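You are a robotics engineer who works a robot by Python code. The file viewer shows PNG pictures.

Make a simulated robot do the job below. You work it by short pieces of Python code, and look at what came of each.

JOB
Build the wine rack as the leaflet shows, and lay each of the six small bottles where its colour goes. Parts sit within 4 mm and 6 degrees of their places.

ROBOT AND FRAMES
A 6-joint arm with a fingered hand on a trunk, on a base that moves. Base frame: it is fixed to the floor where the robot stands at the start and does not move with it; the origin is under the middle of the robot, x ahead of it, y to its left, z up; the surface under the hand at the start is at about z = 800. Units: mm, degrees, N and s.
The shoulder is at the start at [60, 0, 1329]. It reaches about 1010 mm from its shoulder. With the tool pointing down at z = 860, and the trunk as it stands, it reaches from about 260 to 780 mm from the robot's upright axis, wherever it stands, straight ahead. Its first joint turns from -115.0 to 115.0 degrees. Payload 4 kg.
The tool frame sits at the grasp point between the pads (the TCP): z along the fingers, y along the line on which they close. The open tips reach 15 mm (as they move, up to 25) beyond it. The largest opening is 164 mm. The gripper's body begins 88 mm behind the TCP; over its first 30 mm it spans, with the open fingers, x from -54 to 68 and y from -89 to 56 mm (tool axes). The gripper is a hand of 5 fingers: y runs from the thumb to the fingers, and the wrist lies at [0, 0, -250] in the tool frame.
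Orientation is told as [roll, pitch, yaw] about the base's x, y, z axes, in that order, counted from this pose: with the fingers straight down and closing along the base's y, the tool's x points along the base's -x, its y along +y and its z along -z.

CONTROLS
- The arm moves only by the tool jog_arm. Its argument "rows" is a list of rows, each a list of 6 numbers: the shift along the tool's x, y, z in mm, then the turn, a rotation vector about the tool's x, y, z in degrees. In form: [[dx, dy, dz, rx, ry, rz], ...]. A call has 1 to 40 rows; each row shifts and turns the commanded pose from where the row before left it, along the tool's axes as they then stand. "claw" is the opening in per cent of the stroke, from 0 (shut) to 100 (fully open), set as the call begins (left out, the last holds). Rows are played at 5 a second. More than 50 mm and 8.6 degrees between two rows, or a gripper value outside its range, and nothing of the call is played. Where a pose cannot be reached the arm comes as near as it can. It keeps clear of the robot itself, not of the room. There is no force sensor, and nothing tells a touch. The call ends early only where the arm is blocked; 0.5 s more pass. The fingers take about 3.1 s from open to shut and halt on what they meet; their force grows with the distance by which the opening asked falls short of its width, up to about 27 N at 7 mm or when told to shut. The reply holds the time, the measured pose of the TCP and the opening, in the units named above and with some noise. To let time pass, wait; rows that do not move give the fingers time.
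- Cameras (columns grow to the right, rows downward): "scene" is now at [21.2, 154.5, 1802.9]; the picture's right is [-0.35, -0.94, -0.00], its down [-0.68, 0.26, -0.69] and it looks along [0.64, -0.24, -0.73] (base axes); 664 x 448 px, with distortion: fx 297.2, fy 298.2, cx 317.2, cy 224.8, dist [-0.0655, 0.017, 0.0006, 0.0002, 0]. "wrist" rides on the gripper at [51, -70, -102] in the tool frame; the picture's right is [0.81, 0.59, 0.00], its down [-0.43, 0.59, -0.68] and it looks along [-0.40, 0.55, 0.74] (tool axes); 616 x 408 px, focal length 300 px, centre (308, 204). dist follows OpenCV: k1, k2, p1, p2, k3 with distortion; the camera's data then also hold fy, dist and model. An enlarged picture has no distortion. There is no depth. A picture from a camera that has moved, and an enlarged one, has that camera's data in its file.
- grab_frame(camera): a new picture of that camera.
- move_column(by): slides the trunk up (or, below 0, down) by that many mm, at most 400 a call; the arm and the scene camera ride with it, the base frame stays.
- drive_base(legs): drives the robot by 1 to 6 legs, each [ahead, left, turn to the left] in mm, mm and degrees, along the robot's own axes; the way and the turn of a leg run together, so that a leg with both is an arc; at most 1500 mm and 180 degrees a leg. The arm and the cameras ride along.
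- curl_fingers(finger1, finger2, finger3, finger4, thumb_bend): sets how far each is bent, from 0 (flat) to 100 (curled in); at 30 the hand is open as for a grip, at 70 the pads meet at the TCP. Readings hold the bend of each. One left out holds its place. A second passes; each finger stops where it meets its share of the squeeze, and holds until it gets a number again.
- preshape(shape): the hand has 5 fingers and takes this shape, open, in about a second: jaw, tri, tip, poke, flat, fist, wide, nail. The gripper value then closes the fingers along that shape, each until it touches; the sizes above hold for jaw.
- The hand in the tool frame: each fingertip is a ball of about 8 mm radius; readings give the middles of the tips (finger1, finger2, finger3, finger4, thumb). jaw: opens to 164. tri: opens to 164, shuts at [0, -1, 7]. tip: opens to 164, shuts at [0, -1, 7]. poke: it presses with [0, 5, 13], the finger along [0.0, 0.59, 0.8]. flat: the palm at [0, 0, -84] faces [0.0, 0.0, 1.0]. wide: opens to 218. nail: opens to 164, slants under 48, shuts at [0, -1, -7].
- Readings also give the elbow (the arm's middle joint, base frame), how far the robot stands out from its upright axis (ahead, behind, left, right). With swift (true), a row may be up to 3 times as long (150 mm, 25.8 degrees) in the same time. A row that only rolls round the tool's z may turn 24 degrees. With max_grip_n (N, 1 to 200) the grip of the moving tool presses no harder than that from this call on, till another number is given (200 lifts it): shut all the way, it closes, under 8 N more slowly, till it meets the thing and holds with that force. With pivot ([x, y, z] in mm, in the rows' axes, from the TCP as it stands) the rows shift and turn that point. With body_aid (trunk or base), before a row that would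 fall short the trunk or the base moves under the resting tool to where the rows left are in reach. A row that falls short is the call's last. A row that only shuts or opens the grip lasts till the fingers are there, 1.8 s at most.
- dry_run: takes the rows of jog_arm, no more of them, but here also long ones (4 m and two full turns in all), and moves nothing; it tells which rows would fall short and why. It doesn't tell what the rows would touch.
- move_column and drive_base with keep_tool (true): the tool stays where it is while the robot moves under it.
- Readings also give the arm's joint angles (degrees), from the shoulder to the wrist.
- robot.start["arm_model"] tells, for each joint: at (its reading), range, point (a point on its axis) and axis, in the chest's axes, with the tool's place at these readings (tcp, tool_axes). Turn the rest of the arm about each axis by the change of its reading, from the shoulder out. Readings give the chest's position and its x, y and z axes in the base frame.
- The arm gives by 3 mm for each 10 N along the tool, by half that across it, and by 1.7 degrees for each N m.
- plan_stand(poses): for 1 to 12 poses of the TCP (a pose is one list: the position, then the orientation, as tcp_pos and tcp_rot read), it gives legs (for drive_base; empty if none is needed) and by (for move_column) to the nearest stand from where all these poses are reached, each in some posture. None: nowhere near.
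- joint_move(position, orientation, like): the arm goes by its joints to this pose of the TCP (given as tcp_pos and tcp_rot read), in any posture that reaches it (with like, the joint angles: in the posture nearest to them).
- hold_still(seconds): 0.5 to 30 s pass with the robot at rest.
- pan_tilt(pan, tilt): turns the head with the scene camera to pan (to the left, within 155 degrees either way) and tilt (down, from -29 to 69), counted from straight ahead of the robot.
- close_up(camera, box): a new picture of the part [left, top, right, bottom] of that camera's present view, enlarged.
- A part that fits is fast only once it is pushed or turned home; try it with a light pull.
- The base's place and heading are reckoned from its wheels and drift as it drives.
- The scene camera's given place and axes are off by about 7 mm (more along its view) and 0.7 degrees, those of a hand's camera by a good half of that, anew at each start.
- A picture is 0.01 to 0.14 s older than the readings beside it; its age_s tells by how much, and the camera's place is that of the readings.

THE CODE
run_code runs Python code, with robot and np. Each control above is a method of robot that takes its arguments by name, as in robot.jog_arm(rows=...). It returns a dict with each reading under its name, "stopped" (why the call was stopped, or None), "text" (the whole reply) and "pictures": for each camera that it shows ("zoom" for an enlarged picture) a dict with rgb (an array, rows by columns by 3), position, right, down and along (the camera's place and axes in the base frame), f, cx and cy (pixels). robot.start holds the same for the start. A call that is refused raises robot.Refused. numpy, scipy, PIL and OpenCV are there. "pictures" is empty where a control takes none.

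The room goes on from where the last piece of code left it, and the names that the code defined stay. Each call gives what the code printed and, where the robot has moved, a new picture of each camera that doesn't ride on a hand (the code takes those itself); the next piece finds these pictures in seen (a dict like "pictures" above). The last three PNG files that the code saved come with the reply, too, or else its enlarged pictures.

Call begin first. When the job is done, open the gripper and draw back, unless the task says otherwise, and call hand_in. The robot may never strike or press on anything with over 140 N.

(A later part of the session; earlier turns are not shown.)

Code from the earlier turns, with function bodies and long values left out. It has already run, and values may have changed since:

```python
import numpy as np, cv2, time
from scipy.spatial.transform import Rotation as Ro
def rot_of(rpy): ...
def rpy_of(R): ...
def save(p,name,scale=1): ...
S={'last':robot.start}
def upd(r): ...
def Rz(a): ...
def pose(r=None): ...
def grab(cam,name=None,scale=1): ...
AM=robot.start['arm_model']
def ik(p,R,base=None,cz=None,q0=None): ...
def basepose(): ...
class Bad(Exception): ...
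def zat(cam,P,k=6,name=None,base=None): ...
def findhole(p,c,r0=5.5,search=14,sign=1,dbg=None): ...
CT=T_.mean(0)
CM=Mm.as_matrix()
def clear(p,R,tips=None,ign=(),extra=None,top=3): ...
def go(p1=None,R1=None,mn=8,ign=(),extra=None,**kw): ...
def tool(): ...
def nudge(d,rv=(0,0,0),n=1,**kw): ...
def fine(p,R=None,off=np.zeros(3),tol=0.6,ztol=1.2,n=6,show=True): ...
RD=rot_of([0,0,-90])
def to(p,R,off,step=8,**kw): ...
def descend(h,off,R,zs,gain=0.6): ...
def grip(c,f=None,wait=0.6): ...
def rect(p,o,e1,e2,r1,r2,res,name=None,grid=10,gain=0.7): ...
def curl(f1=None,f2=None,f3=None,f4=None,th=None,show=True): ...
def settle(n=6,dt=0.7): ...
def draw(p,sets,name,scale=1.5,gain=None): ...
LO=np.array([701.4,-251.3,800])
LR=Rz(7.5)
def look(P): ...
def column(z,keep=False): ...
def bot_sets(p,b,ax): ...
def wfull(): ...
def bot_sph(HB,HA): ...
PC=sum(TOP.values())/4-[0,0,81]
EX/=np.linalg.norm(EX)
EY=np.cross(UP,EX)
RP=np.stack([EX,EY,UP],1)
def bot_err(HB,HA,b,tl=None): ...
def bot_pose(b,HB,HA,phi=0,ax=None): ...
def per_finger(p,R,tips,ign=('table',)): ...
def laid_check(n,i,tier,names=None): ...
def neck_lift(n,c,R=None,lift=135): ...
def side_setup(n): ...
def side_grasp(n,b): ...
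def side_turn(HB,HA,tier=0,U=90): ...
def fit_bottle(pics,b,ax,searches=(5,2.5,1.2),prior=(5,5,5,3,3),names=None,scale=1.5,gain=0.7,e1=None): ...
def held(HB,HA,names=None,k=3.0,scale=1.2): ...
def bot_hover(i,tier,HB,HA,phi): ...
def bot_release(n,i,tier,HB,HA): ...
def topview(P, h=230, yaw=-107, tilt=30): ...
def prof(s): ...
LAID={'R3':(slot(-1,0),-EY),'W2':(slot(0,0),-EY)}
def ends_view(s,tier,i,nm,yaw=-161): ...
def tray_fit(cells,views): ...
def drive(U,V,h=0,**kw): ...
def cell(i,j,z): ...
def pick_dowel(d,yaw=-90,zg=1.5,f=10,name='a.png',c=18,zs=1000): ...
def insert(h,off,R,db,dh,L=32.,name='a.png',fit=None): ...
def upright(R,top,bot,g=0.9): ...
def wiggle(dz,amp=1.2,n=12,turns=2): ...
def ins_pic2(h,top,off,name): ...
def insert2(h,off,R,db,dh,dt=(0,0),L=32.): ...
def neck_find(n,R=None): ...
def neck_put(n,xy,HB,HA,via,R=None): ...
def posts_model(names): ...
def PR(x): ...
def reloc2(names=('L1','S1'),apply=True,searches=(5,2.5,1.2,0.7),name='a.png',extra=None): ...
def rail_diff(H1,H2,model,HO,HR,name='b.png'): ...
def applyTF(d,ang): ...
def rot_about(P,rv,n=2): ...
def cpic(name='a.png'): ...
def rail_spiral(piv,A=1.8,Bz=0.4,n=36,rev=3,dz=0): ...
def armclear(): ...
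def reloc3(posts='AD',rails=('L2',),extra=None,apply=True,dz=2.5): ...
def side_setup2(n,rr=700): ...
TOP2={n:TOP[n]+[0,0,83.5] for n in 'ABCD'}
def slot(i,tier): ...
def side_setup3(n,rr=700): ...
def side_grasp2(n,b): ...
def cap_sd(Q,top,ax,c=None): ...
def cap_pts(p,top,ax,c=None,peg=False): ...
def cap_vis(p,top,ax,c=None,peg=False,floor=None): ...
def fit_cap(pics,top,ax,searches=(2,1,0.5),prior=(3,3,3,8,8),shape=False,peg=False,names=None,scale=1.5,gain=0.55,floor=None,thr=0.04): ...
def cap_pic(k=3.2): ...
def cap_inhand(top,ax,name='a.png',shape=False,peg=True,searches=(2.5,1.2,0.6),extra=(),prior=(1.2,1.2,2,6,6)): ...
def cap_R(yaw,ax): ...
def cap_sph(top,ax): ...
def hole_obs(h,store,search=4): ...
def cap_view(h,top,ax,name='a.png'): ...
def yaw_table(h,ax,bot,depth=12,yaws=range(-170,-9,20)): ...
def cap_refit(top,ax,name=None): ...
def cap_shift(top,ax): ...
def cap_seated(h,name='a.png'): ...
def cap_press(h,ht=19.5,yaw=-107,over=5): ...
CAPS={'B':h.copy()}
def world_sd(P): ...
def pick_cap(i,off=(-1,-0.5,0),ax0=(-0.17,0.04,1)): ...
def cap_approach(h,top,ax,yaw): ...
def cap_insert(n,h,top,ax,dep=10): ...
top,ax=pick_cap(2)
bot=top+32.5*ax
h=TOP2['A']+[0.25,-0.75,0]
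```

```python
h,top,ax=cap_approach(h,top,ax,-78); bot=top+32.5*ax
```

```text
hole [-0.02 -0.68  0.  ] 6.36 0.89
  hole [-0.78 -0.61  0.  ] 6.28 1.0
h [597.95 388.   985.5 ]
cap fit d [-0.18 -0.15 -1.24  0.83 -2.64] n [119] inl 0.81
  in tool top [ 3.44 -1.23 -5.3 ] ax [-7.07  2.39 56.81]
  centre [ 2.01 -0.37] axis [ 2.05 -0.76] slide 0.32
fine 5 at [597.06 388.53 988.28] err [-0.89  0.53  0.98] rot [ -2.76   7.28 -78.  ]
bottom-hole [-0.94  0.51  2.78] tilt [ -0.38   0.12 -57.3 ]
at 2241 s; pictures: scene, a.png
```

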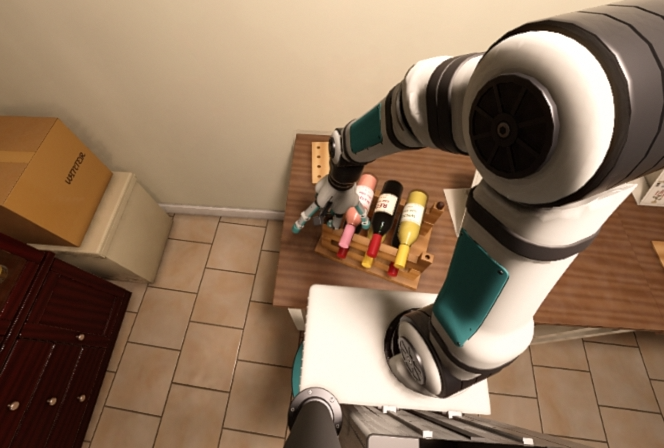

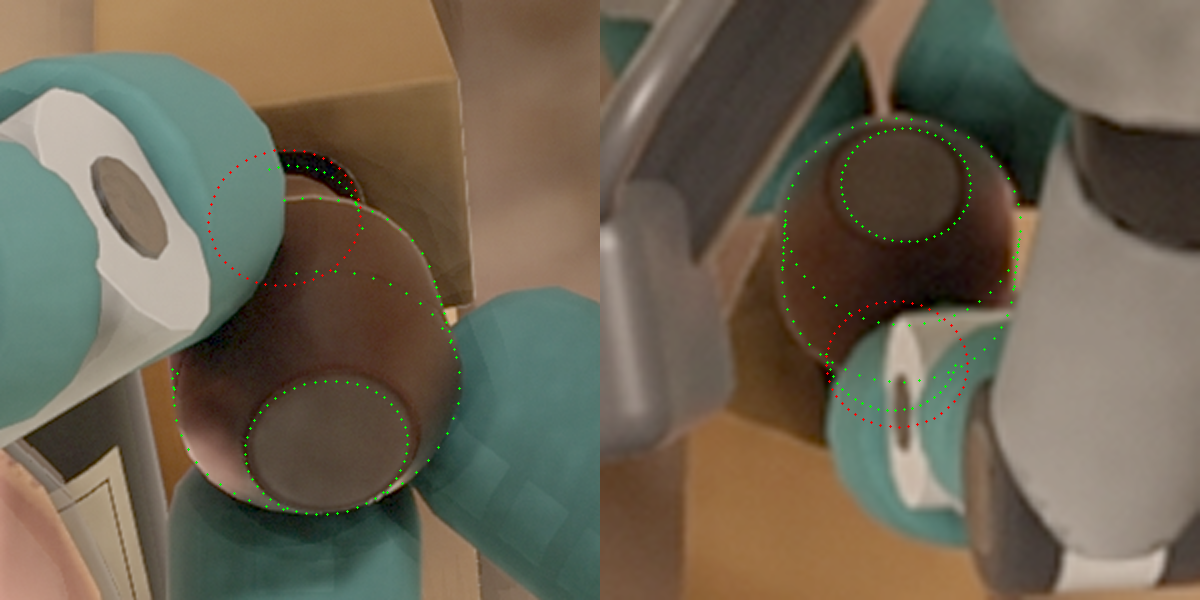

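```python
nudge([0,0,8],n=2); top,ax=cap_refit(np.array([3.0,-1.0,-4.2]),np.array([-8.4,4.6,56.5])/57.3); bot=top+32.5*ax; R=cap_R(-78,ax)
to(h+[0,0,5],R,bot,n=2,tol=0.7,step=5,show=False); fine(h+[0,0,1.8],R,bot,n=5,tol=0.5,ztol=0.8); cap_view(h,top,ax,'a.png')
```

```text
cap fit d [-0.23  0.12 -1.29  1.15 -1.18] n [119] inl 0.79
  in tool top [ 3.12 -1.36 -5.47] ax [-7.04  3.7  56.75]
  centre [ 2.01 -0.37] axis [ 1.72 -0.62] slide 0.06
fine 2 at [597.55 387.78 986.92] err [-0.4  -0.22 -0.38] rot [ -3.44   7.14 -78.11]
bottom-hole [-0.34 -0.3   1.52] tilt [  0.27   0.15 -57.3 ]
at 2246 s; pictures: scene, a.png
```

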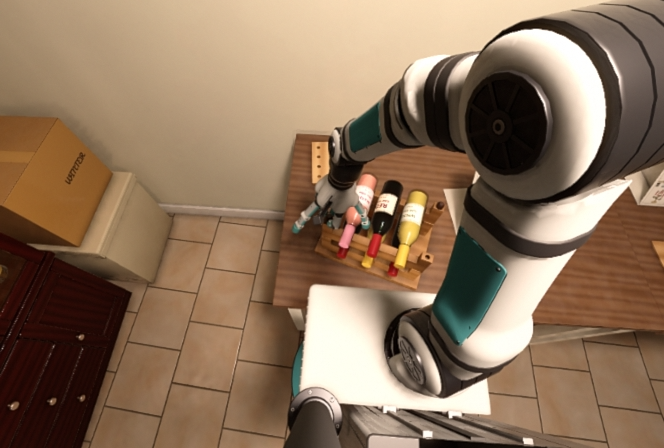

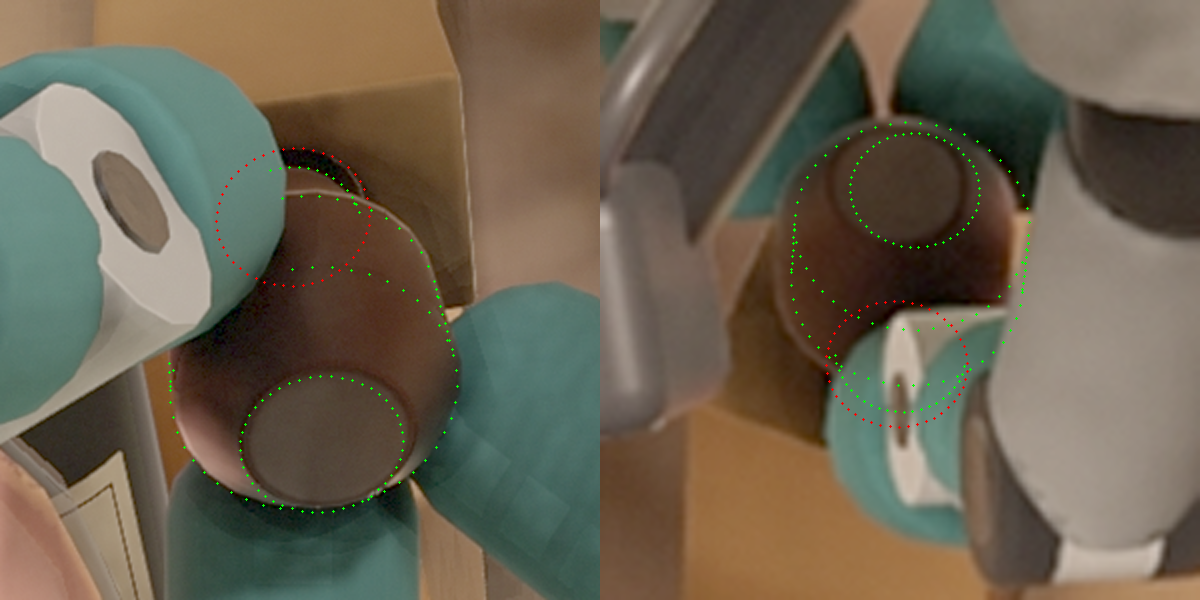

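```python
cap_insert('A',h,top,ax)
```

```text
cap fit d [ 0.1  -0.42 -0.84  0.19 -2.99] n [103] inl 0.84
  in tool top [ 3.59 -1.19 -6.22] ax [-6.24  0.82 56.95]
  shift in picture (mm) [0.32 0.  ] turn 2.9910559819439992
bottom-hole [ 0.05  0.11 -4.28] tilt [  0.25   0.2  -57.3 ]
  dz -7.5 bottom-hole [ 0.23  0.18 -7.57] w 17.6
  dz -10 bottom-hole [-0.22  0.51 -9.46] w 17.6
cap fit d [-0.21 -0.54 -1.15 -0.29 -2.61] n [102] inl 0.88
  in tool top [ 3.82 -1.49 -6.48] ax [-6.78  1.09 56.89]
  shift in picture (mm) [ 0.29 -0.05] turn 2.6235542358847983
[[98.4, -32.0, 1.3], [5.2, 3.2, 10.1], [-6.7, 4.2, 7.4], [-100.2, -32.5, -0.3], [0.0, -4.2, 5.2]]
  z 33.8 [[5.2, 3.2, 10.1], [-6.7, 4.2, 7.4], [0.0, -4.2, 5.2]]
  z 34.1 [[5.2, 3.2, 10.1], [-6.7, 4.2, 7.4], [0.0, -4.2, 5.2]]
  z 32.6 [[5.2, 3.2, 10.1], [-7.9, 4.3, 7.9], [-0.5, -5.6, 7.0]]
cap fit d [ 0.37 -1.45 -1.51 -0.06 -0.42] n [128, 106] inl 0.58
top-hole [ 0.37  1.45 18.81] axis [ -0.42  -0.06 -57.3 ]
at 2269 s; pictures: scene, c.png, b.png, a.png
```

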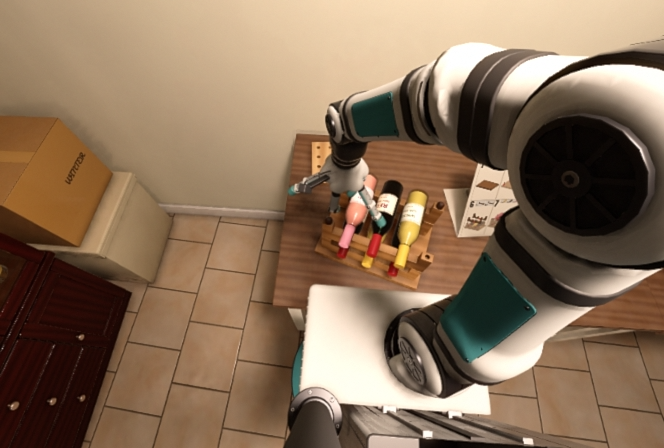

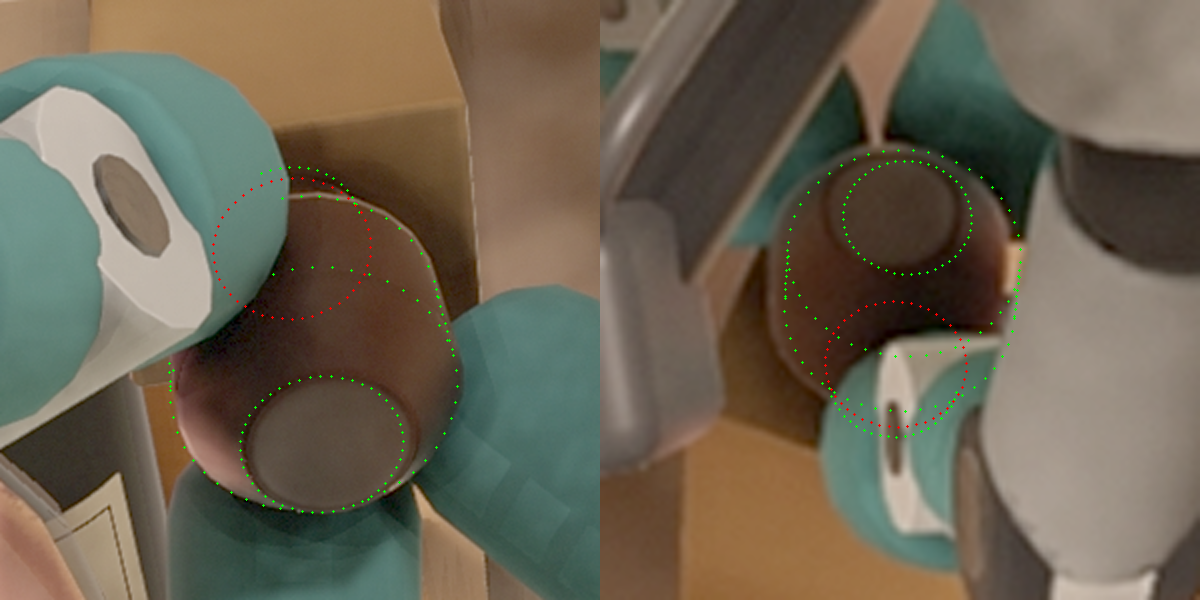

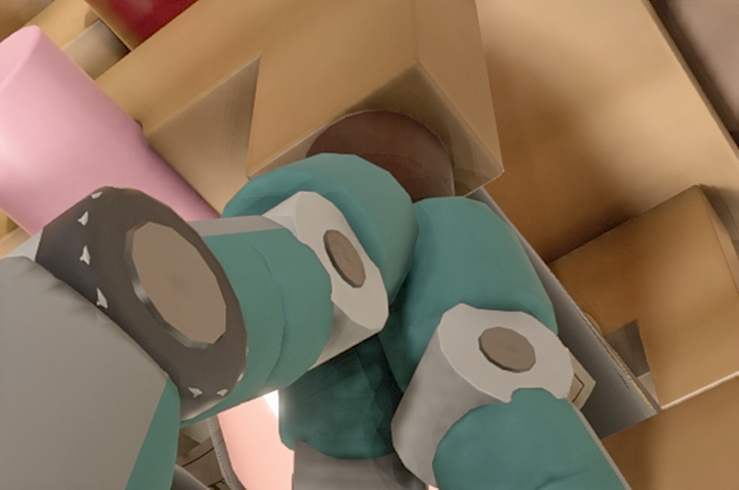

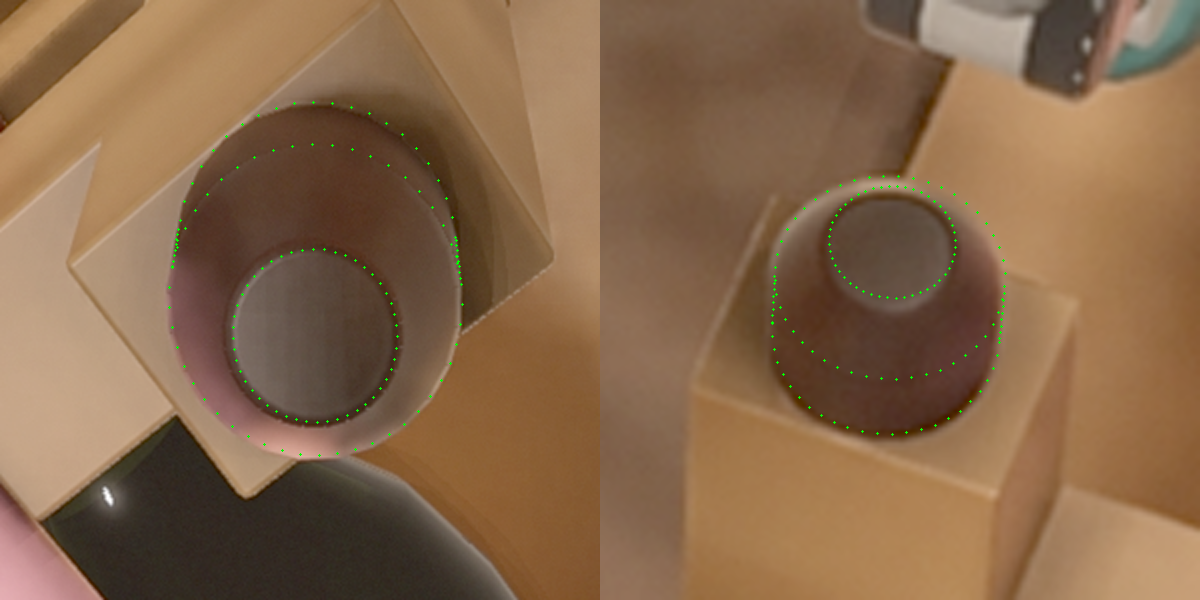

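```python
look([760,300,950]); d=cell(3,2,834.4)+[-1,0,0]; print(ik(d,RD),ik(d,RD,cz=1215),clear(d,RD,top=3))
if ik(d,RD)[1]<6: 
    go([760,380,1090],RD,show=False); column(1215,True)
top,ax=pick_cap(3,off=(-1,0,0),ax0=(0,0,1)); bot=top+32.5*ax
```

```text
(array([-12.47,  90.1 ,   0.  ,  21.73,   0.  ,  68.17,  12.38]), np.float64(4.942576845330894)) (array([-12.47,  85.4 ,   0.  ,  27.43,   0.  ,  67.17,  12.38]), np.float64(10.63739194594835)) [(1.9, 'tray'), (18.9, 'table'), (31.7, 'wall')]
fine 0 at [1007.65  360.46  834.5 ] err [-0.22  0.48  0.1 ] rot [ -0.1    0.01 -89.98]
18.0 [[89.9, -29.2, 4.9], [9.0, 11.8, 6.1], [-10.1, 12.7, 5.9], [-100.1, -33.4, -0.4], [0.7, -15.5, 6.0]] [1007.24  361.43  834.31]
cap fit d [-1.83  1.8  -1.71 -1.13  6.46] n [93] inl 0.85
  in tool top [-0.8  -1.83 -5.21] ax [-1.13  6.44 56.93]
cap fit d [-0.17 -0.16 -0.28  0.26  0.31] n [105] inl 0.83
  in tool top [-0.64 -2.03 -5.46] ax [-0.88  6.76 56.89]
  centre [-0.41  0.24] axis [-0.82 -0.65] slide 0.36
at 2290 s; pictures: scene, c.png, a.png
```

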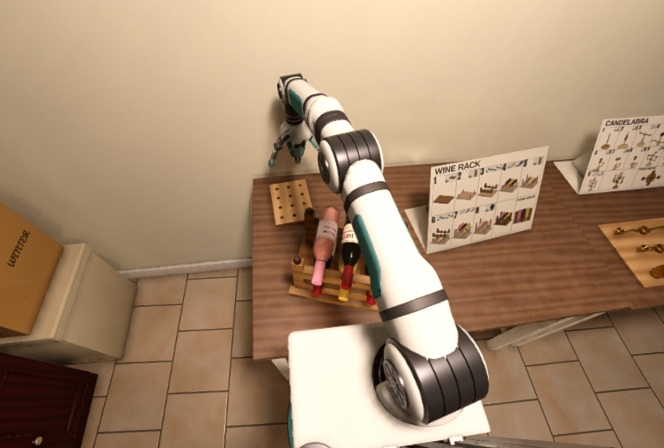

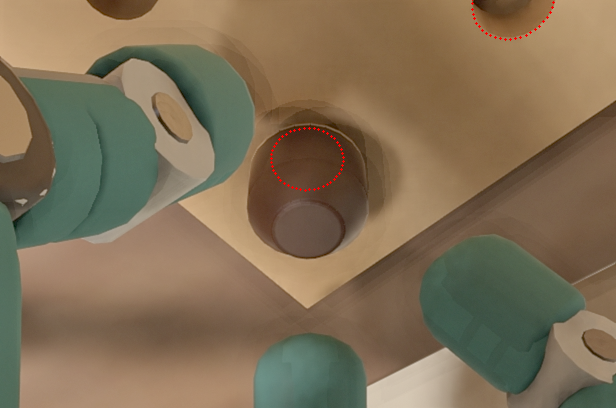

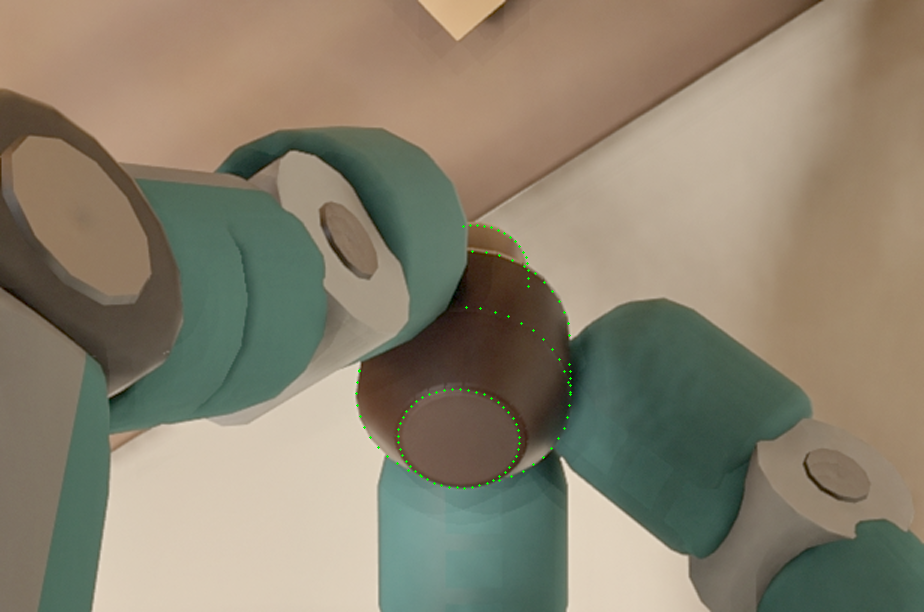

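```python
EXC=cap_sph(top,ax); go([900,330,1090],RD,extra=EXC,show=False); go([760,200,1110],RD,extra=EXC,show=False)
drive(70,basepose()[1],0); look([560,180,985]); upd(robot.hold_still(seconds=0.5))
go([640,300,1110],RD,extra=EXC,show=False)
h=TOP2['D']+[-0.2,-0.55,0]; hh=findhole(zat('scene',h,6),h,6.37,10); print(hh['c']-h,hh['r'],hh['q'])
if hh['q']>0.6: applyTF(hh['c']-h,0)
yaw_table(h,ax,bot)
```

```text
base [ 70.39 200.14  -0.22]
[ 2.27 -1.05  0.  ] 6.4241695226532505 0.9333333333333333
-170 ['laidW1 17.6', 'S2 -0.2', 'S2 -0.2', 'S2 70.5', 'S2 3.0'] [(17.6, 'laidW1')] 20
-150 ['laidW1 30.1', 'S2 0.6', 'S2 -0.3', 'S2 66.9', 'S2 3.0'] [(30.1, 'laidW1')] 21
-130 ['laidW1 43.3', 'S2 0.3', 'S2 -0.4', 'S2 65.4', 'S2 3.3'] [(43.3, 'laidW1')] 23
-110 ['laidW1 41.9', 'S2 -0.8', 'S2 -0.1', 'S2 66.5', 'S2 3.7'] [(41.9, 'laidW1')] 23
-90 ['laidW1 39.4', 'S2 -1.1', 'S2 0.8', 'S2 68.8', 'S2 3.6'] [(39.4, 'laidW1')] 23
-70 ['laidW1 49.8', 'S2 -1.1', 'S2 1.1', 'S2 66.3', 'S2 3.1'] [(40.0, 'laidW1')] 23
-50 ['laidW1 66.3', 'S2 -1.1', 'S2 0.4', 'S2 65.4', 'S2 3.0'] [(39.6, 'laidW1')] 22
-30 ['S2 74.6', 'S2 -1.1', 'S2 -0.4', 'S2 67.0', 'S2 3.0'] [(40.7, 'laidW1')] 20
-10 ['S2 70.9', 'S2 -1.1', 'S2 -0.4', 'L2 52.0', 'S2 3.0'] [(41.4, 'laidW1')] 19
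at 2299 s; pictures: scene, 4012_zoom.png
```

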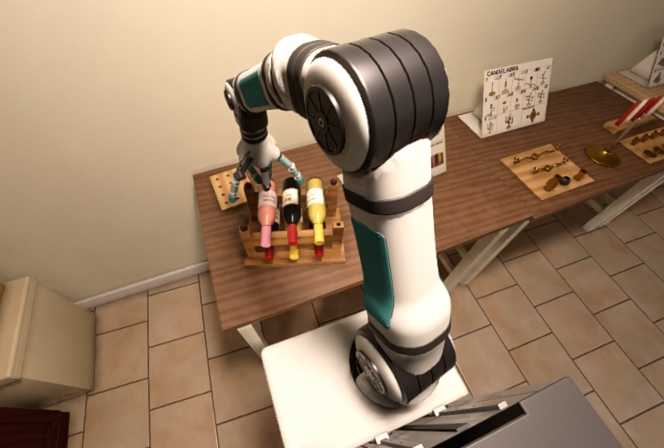

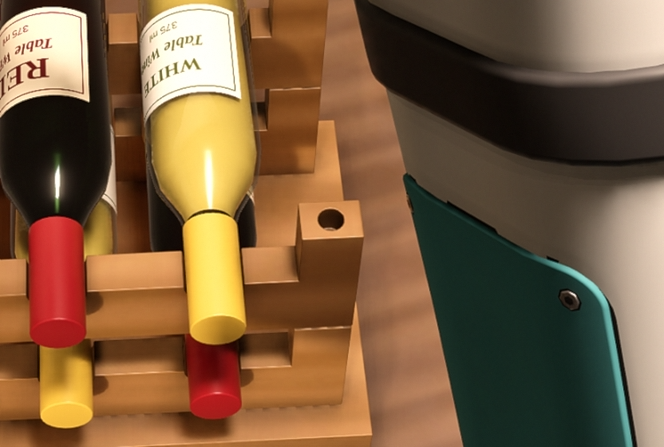

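```python
h,top,ax=cap_approach(h,top,ax,-80); bot=top+32.5*ax
```

```text
hole [ 0.56 -0.49  0.  ] 6.38 0.75
  hole [ 0.59 -0.34  0.  ] 6.59 0.78
h [519.08 130.14 985.5 ]
cap fit d [ 0.06 -0.06 -0.48 -0.72 -1.85] n [109] inl 0.82
  in tool top [-0.72 -1.83 -5.67] ax [-1.26  4.82 57.08]
  centre [-1.1  -0.31] axis [-0.98 -0.84] slide 0.43
fine 5 at [518.98 129.31 987.81] err [-0.09 -0.83  0.51] rot [ -5.1    1.36 -80.  ]
bottom-hole [-0.25 -0.69  2.41] tilt [ -0.29   0.04 -57.3 ]
at 2312 s; pictures: scene, a.png
```

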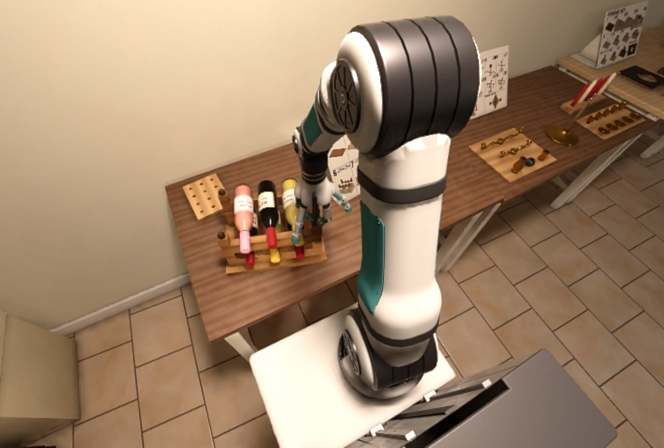

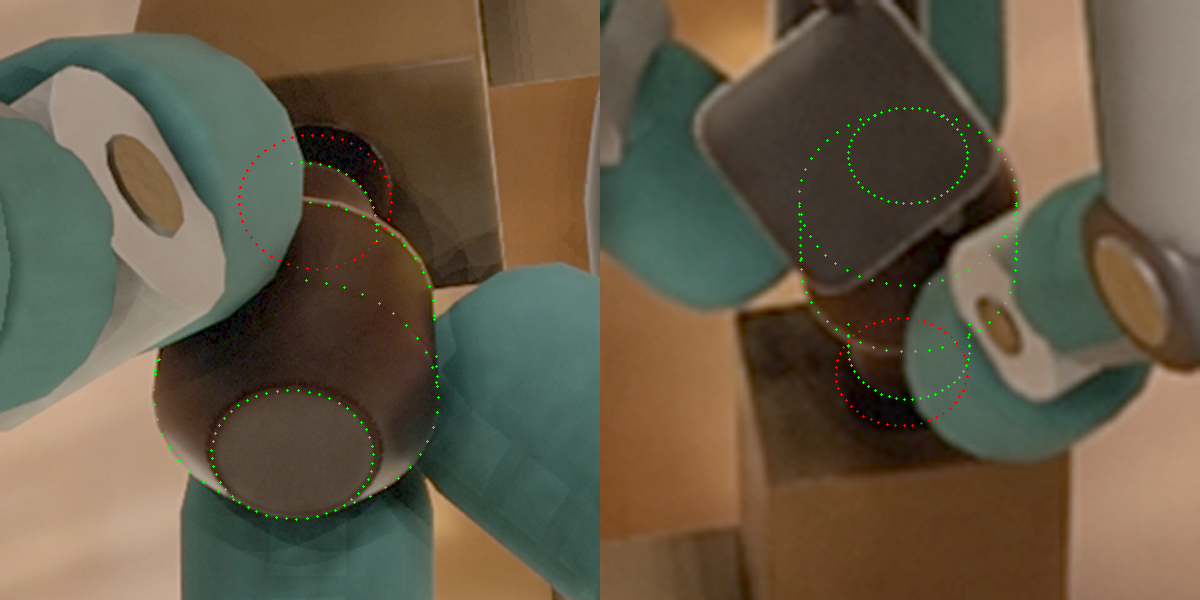

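```python
h=h+[-1.0,0.5,0]; R=cap_R(-80,ax); fine(h+[0,0,1.6],R,bot,n=5,tol=0.45,ztol=0.8); cap_view(h,top,ax,'a.png')
```

```text
fine 5 at [517.61 130.25 987.38] err [-0.47 -0.39  0.28] rot [ -5.06   1.36 -80.04]
bottom-hole [ 0.07 -0.4   2.14] tilt [ -0.23  -0.02 -57.3 ]
at 2316 s; pictures: scene, a.png
```

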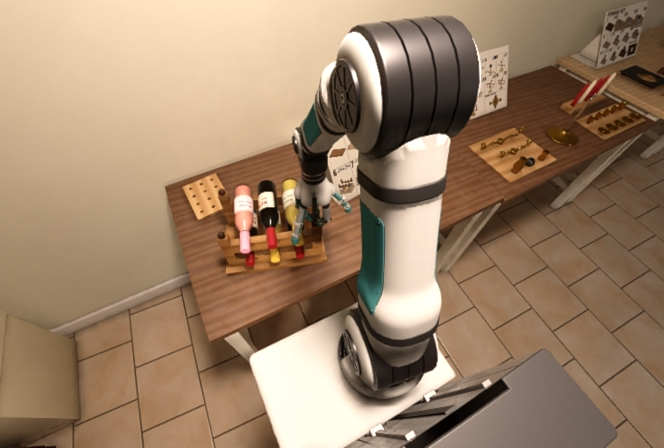

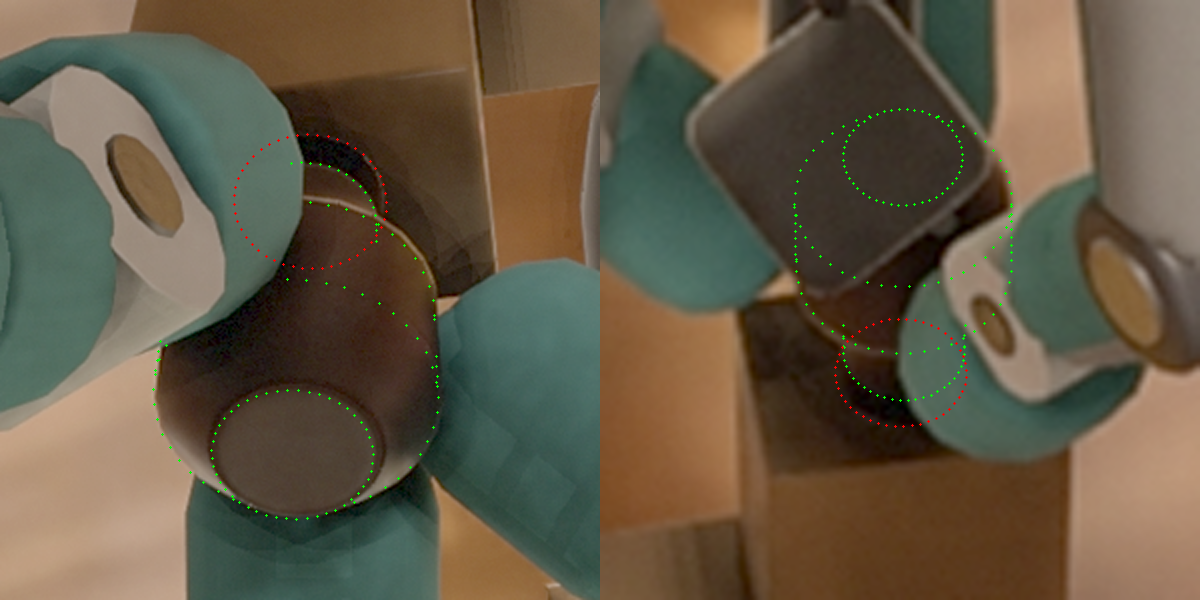

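```python
nudge([-0.2,0.3,-0.5]); cap_insert('D',h,top,ax)
```

```text
cap fit d [-0.51 -0.22 -0.78  0.15  0.3 ] n [91] inl 0.82
  in tool top [-0.56 -2.14 -6.07] ax [-1.17  5.14 57.06]
  shift in picture (mm) [-0.01  0.01] turn 0.3330775025588369
bottom-hole [ 0.24 -0.38 -3.47] tilt [ -0.41   0.03 -57.3 ]
  dz -7.5 bottom-hole [ 0.5  -0.03 -8.27] w 17.2
  dz -10 bottom-hole [ 0.06 -0.2  -8.85] w 17.2
cap fit d [-0.37 -0.64 -0.73 -0.95 -0.47] n [95] inl 0.83
  in tool top [-0.17 -1.93 -6.03] ax [-2.11  4.19 57.11]
  shift in picture (mm) [ 0.22 -0.08] turn 1.0552025476544749
[[99.7, -33.2, -0.7], [5.8, 3.8, 8.8], [-5.3, 3.4, 9.2], [-100.1, -31.7, -0.9], [-0.3, -3.1, 4.9]]
  z 34.6 [[5.8, 3.8, 8.8], [-5.3, 3.4, 9.2], [-0.2, -4.5, 4.7]]
  z 34.3 [[6.1, 4.5, 10.8], [-6.6, 4.7, 9.7], [0.0, -4.5, 7.0]]
  z 33.5 [[6.1, 4.5, 10.8], [-6.1, 4.2, 8.6], [0.0, -4.5, 7.0]]
cap fit d [-0.31  0.09 -0.34  0.33  1.12] n [119, 119] inl 0.57
top-hole [-0.31 -0.09 17.64] axis [  1.12   0.33 -57.29]
at 2340 s; pictures: scene, c.png, b.png, a.png
```

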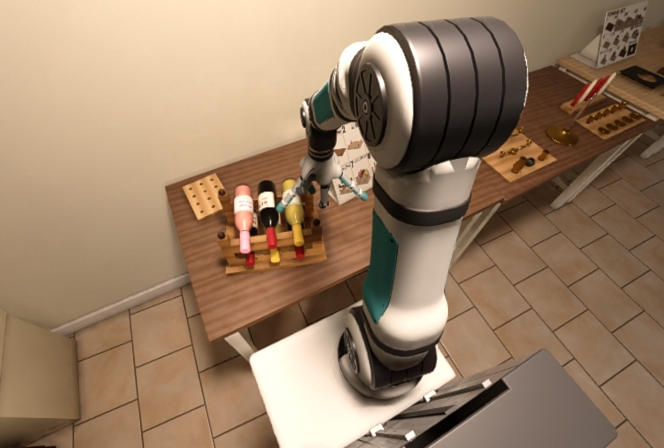

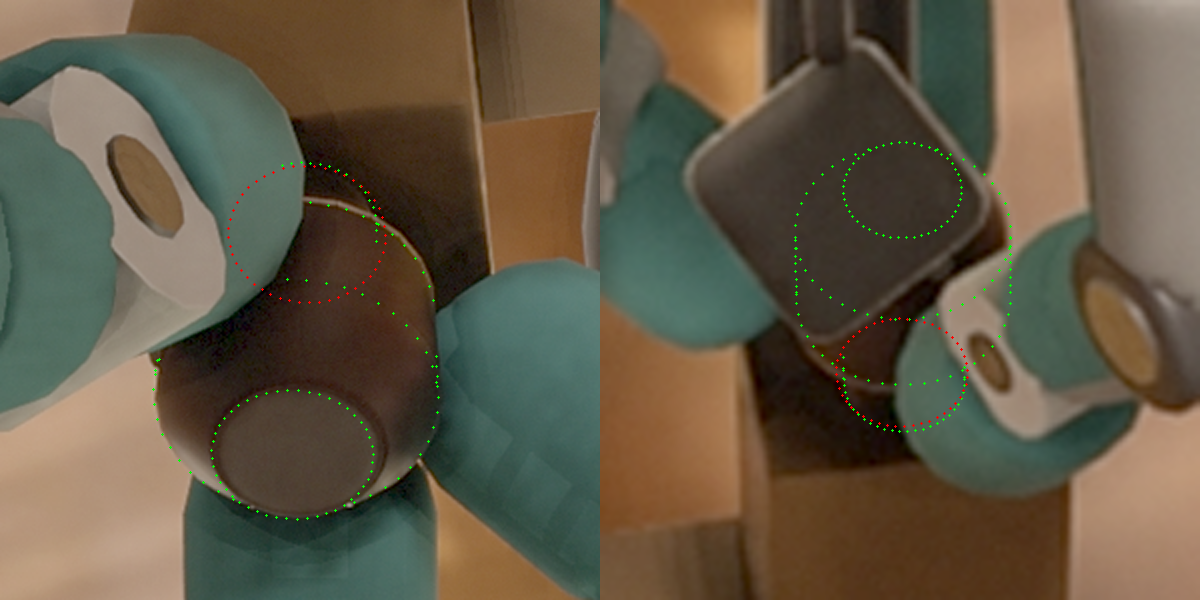

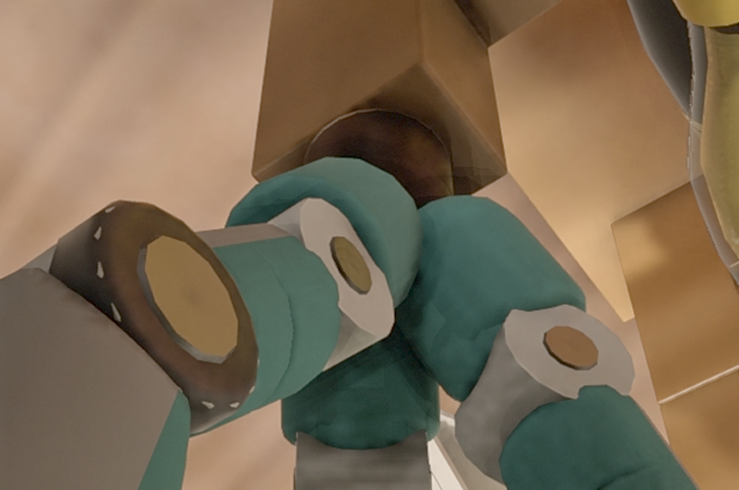

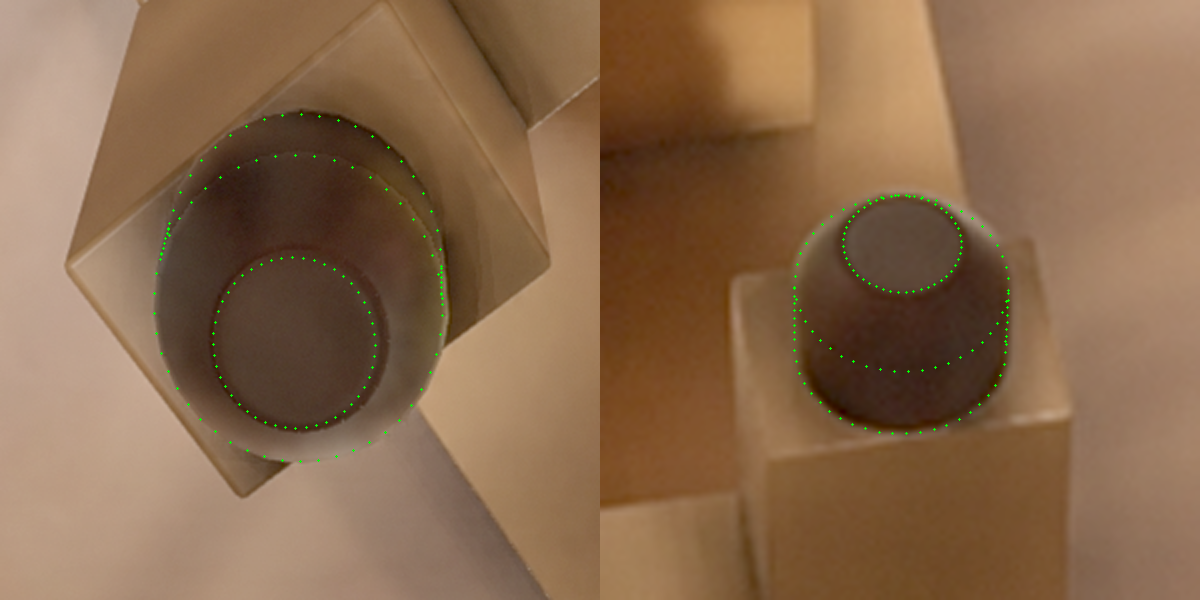

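```python
go(pose()[0]+[0,0,60],None,show=False); grip(100,200,0.5)
# leaflet frame: origin at bottom middle, a along the bottom edge to the right, u up the sheet
a_=-LR[:,1]; u_=LR@np.array([146,0,267.]); u_/=np.linalg.norm(u_); n_=np.cross(a_,u_); print(a_,u_,n_)
drive(basepose()[0],basepose()[1],0) if False else None
look(LO+a_*150+u_*70); go([560,330,1130],RD,show=False); upd(robot.hold_still(seconds=0.5))
z=zat('scene',LO+a_*150+u_*75,6); draw(z,[],'a.png',1.6)
z=zat('scene',LO+u_*140,2.6); draw(z,[],'b.png',1.6);
```

```text
[ 0.13 -0.99 -0.  ] [0.48 0.06 0.88] [-0.87 -0.11  0.48]
at 2348 s; pictures: scene, a.png, b.png
```

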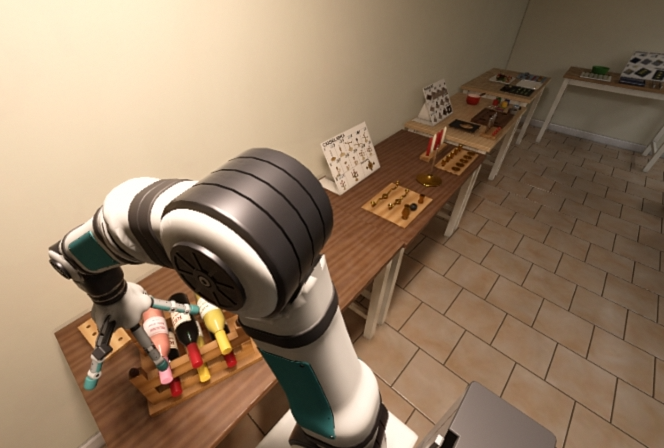

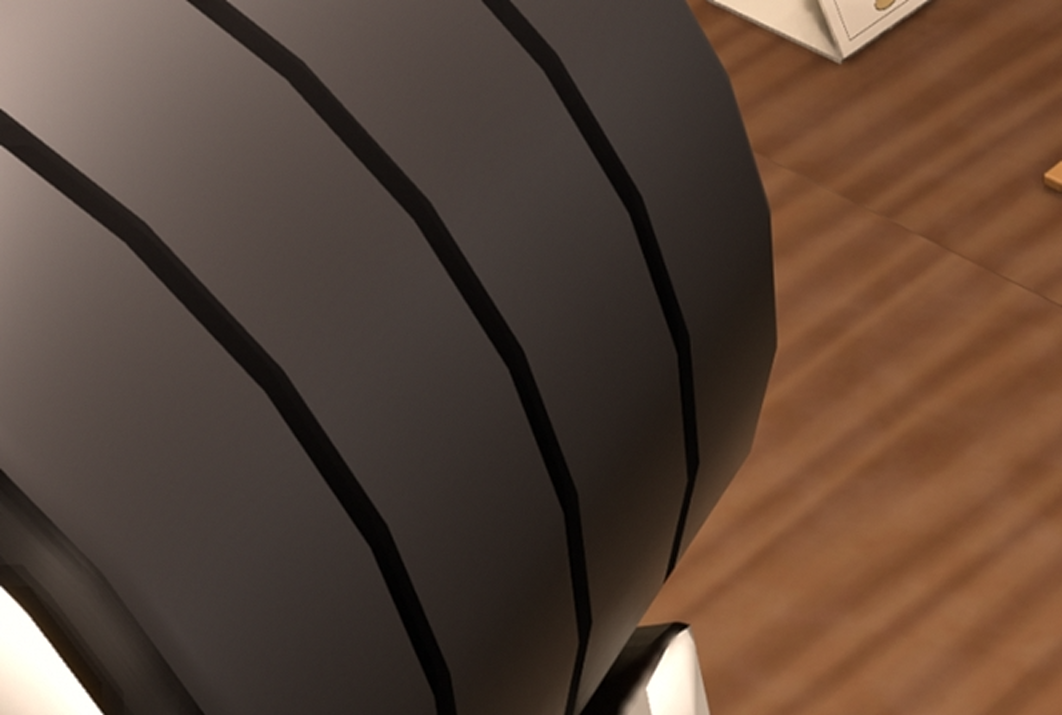

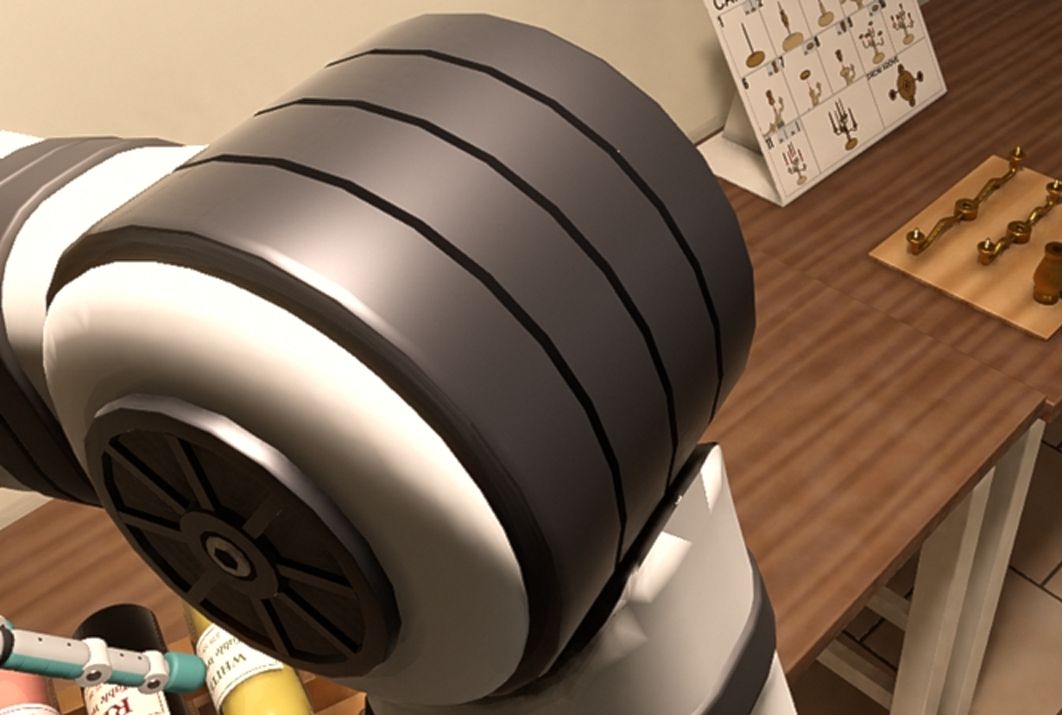

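```python
Pn=LO+a_*165+u_*52; print(Pn)
Rv=rot_of([0,0,-80]); cam=np.array([545,-320,1040.]); p=cam-Rv@CT; print(p,ik(p,Rv),clear(p,Rv))
go([560,0,1130],RD,show=False); go([560,-250,1100],Rv,show=False); go(p,Rv,mn=20); upd(robot.hold_still(seconds=0.5))
w=grab('wrist'); save(w['rgb'],'c.png')
z=zat('wrist',Pn,4,None,w); LP=z
im=rect(z,LO,a_,u_,(115,215),(5,105),0.1,'a.png',10,1.0)
```

```text
[ 747.67 -411.63  845.62]
[ 623.21 -357.79  938.94] (array([ 48.26,  74.62,   0.  ,  33.33,   0.  ,  72.05, -58.48]), np.float64(8.947206616018079)) [(67.5, 'leaflet'), (123.8, 'table'), (331.8, 'L2')]
t 2356.3 W [ 622.27 -359.68  937.6 ] [ -0.2    0.2  -79.73] w 164.1 J [48.3, 74.1, 0.0, 33.9, 0.0, 72.3, -58.6] chest 1220
at 2357 s; pictures: scene, c.png, a.png
```

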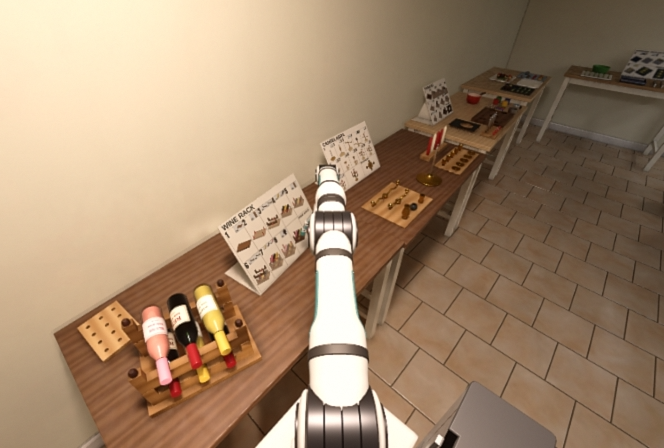

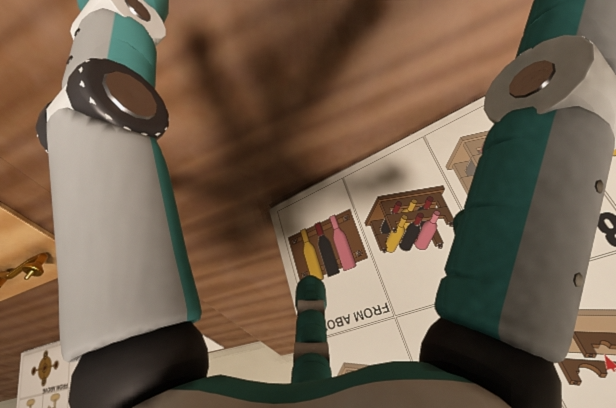

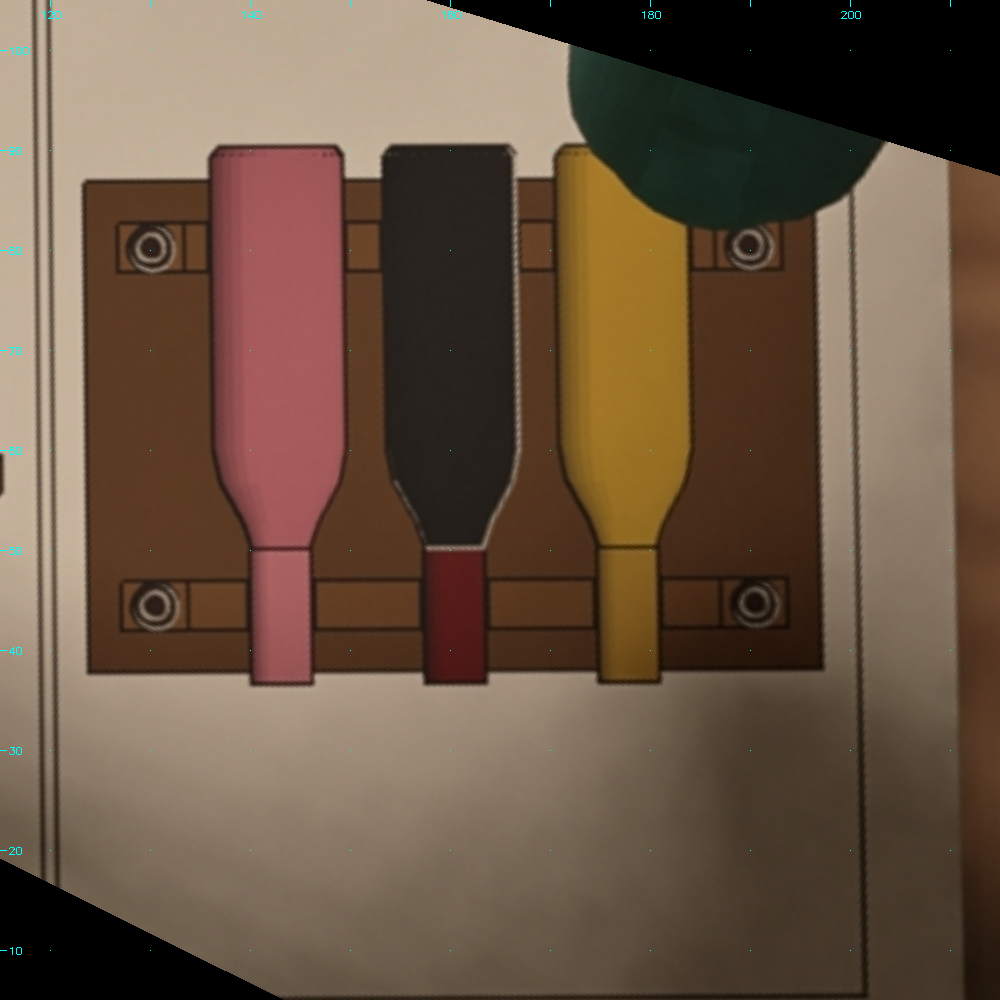

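```python
go([560,-250,1100],Rv,show=False); go([560,50,1130],RD,show=False); look(PC+[0,0,100])
def low_view(x,xr,nm):
    P=PC+EY*-113+EX*x; P[2]=945; p,R=topview(P,240,-161,22); go(p,R,show=False); upd(robot.hold_still(seconds=0.5))
    Q=PC+EY*-108+EX*xr; Q[2]=866; z=zat('wrist',Q,3.0); print('camera',RP.T@(z['position']-PC))
    return rect(z,[PC[0],PC[1],866],EX,EY,(xr-45,xr+45),(-125,-80),0.1,nm,10)
i1=low_view(135,85,'a.png'); i2=low_view(-39,-39,None); 
P=PC+EY*-108+EX*-39; P[2]=866; z=zat('wrist',P,2.2); rect(z,[PC[0],PC[1],866],EX,EY,(-100,20),(-125,-80),0.1,'b.png',10);
```

```text
camera [ 135.31 -109.98  370.09]
camera [ -44.4  -112.72  365.47]
at 2369 s; pictures: scene, a.png, b.png
```

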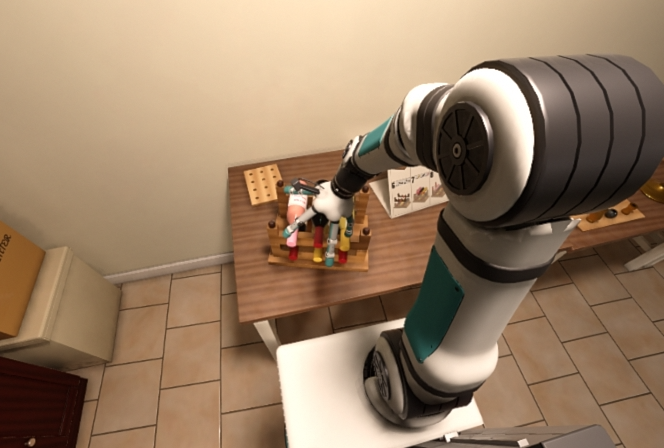

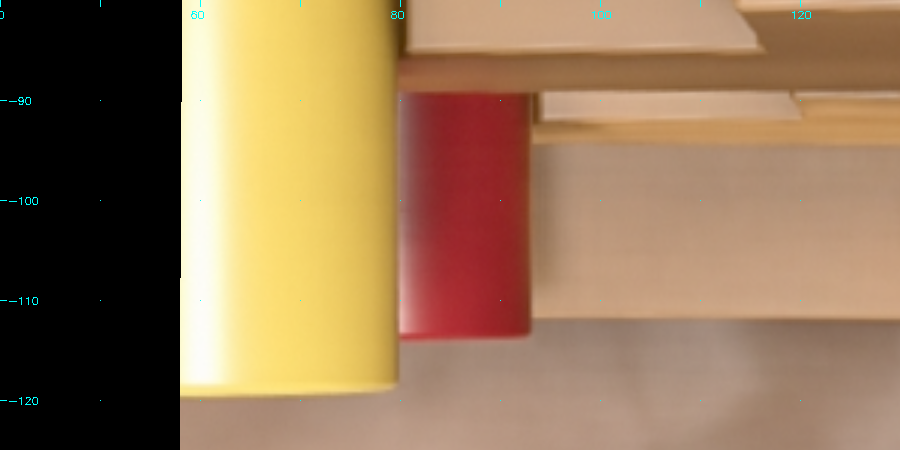

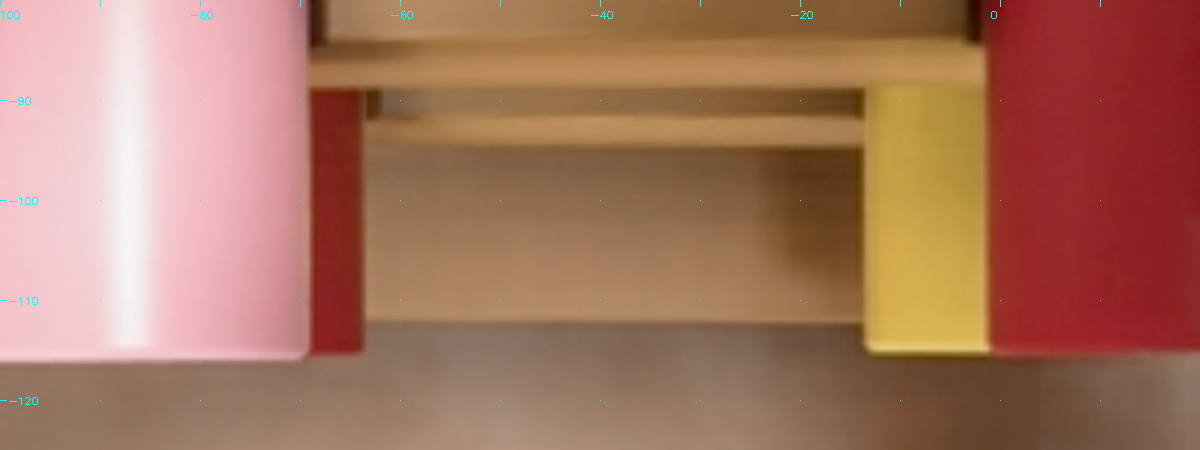

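```python
go(pose()[0]+[0,0,60],None,show=False); go([680,200,1130],RD,show=False); upd(robot.preshape(shape='jaw')); grip(50,200,0.5)
curl(60,60,8,60,60); settle(10); tips=np.array(S['last']['fingertips']); print(AM['range'])
def push_pose(i,tier,gap,tips,f=2,lean=0,dz=0):
    tp=tips[f]; ang=np.degrees(np.arctan2(tp[1],tp[0])); hd=np.degrees(np.arctan2(-EY[1],-EY[0]))
    R=rot_of([0,0,0]); v=R@np.array([tp[0],tp[1],0]); R=Rz(hd-np.degrees(np.arctan2(v[1],v[0])))@R
    R=Ro.from_rotvec(EX*lean,degrees=True).as_matrix()@R
    P=slot(i,tier)+EY*(8+gap)+[0,0,dz]; return P-R@tp,R,P
for i,tier in ((1,0),(0,0),(-1,0),(0,1),(-1,1)):
    p,R,P=push_pose(i,tier,0,tips); 
    ign=[k for k in ('laidR1','laidW2','laidR3','laidR2','laidP') if np.linalg.norm(LAID[k[4:]][0]-slot(i,tier))<5]
    print(i,tier,p,rpy_of(R),ik(p,R),clear(p,R,ign=ign,top=4))
```

```text
bend [60.0, 60.0, 25.0, 60.0, 60.0] [[27.7, -8.5, 7.5], [16.5, 23.2, 7.0], [-57.5, 78.4, -1.4], [-28.0, -8.8, 6.9], [-0.7, -29.4, 6.9]]
bend [60.0, 60.0, 8.0, 60.0, 60.0] [[26.7, -8.7, 7.3], [16.5, 23.2, 7.0], [-68.0, 93.1, -10.3], [-27.1, -9.1, 7.7], [-0.7, -29.4, 6.9]]
[[-112.0, 112.0], [-18.0, 155.0], [0.0, 0.0], [2.0, 147.0], [-164.0, 164.0], [-81.0, 81.0], [-172.0, 172.0]]
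1 0 [849.86  89.11 853.7 ] [  0.     0.   109.07] (array([  8.73,  77.71,   0.  ,  39.87,   0.  ,  62.42, 151.98]), np.float64(18.5808254044371)) [(25.0, 'laidW1'), (33.8, 'L1'), (38.0, 'table'), (40.3, 'leaflet')]
0 0 [872.76 163.67 853.7 ] [  0.     0.   109.07] (array([  2.77,  83.77,   0.  ,  28.21,   0.  ,  68.02, 157.94]), np.float64(11.421517182984772)) [(25.0, 'laidR2'), (33.8, 'L1'), (38.0, 'table'), (40.8, 'laidR1')]
-1 0 [895.66 238.23 853.7 ] [  0.     0.   109.07] (None, -99) [(25.0, 'laidP'), (33.8, 'L1'), (38.0, 'table'), (40.8, 'laidW2')]
0 1 [872.76 163.67 936.7 ] [  0.     0.   109.07] (array([  2.77,  73.64,   0.  ,  35.33,   0.  ,  71.03, 157.94]), np.float64(9.974896976789708)) [(33.8, 'L2'), (40.8, 'laidW1'), (41.3, 'laidP'), (46.0, 'laidW2')]
-1 1 [895.66 238.23 936.7 ] [  0.     0.   109.07] (None, -99) [(33.8, 'L2'), (40.8, 'laidR2'), (46.0, 'laidR3'), (66.6, 'L1')]
at 2380 s; pictures: scene
```

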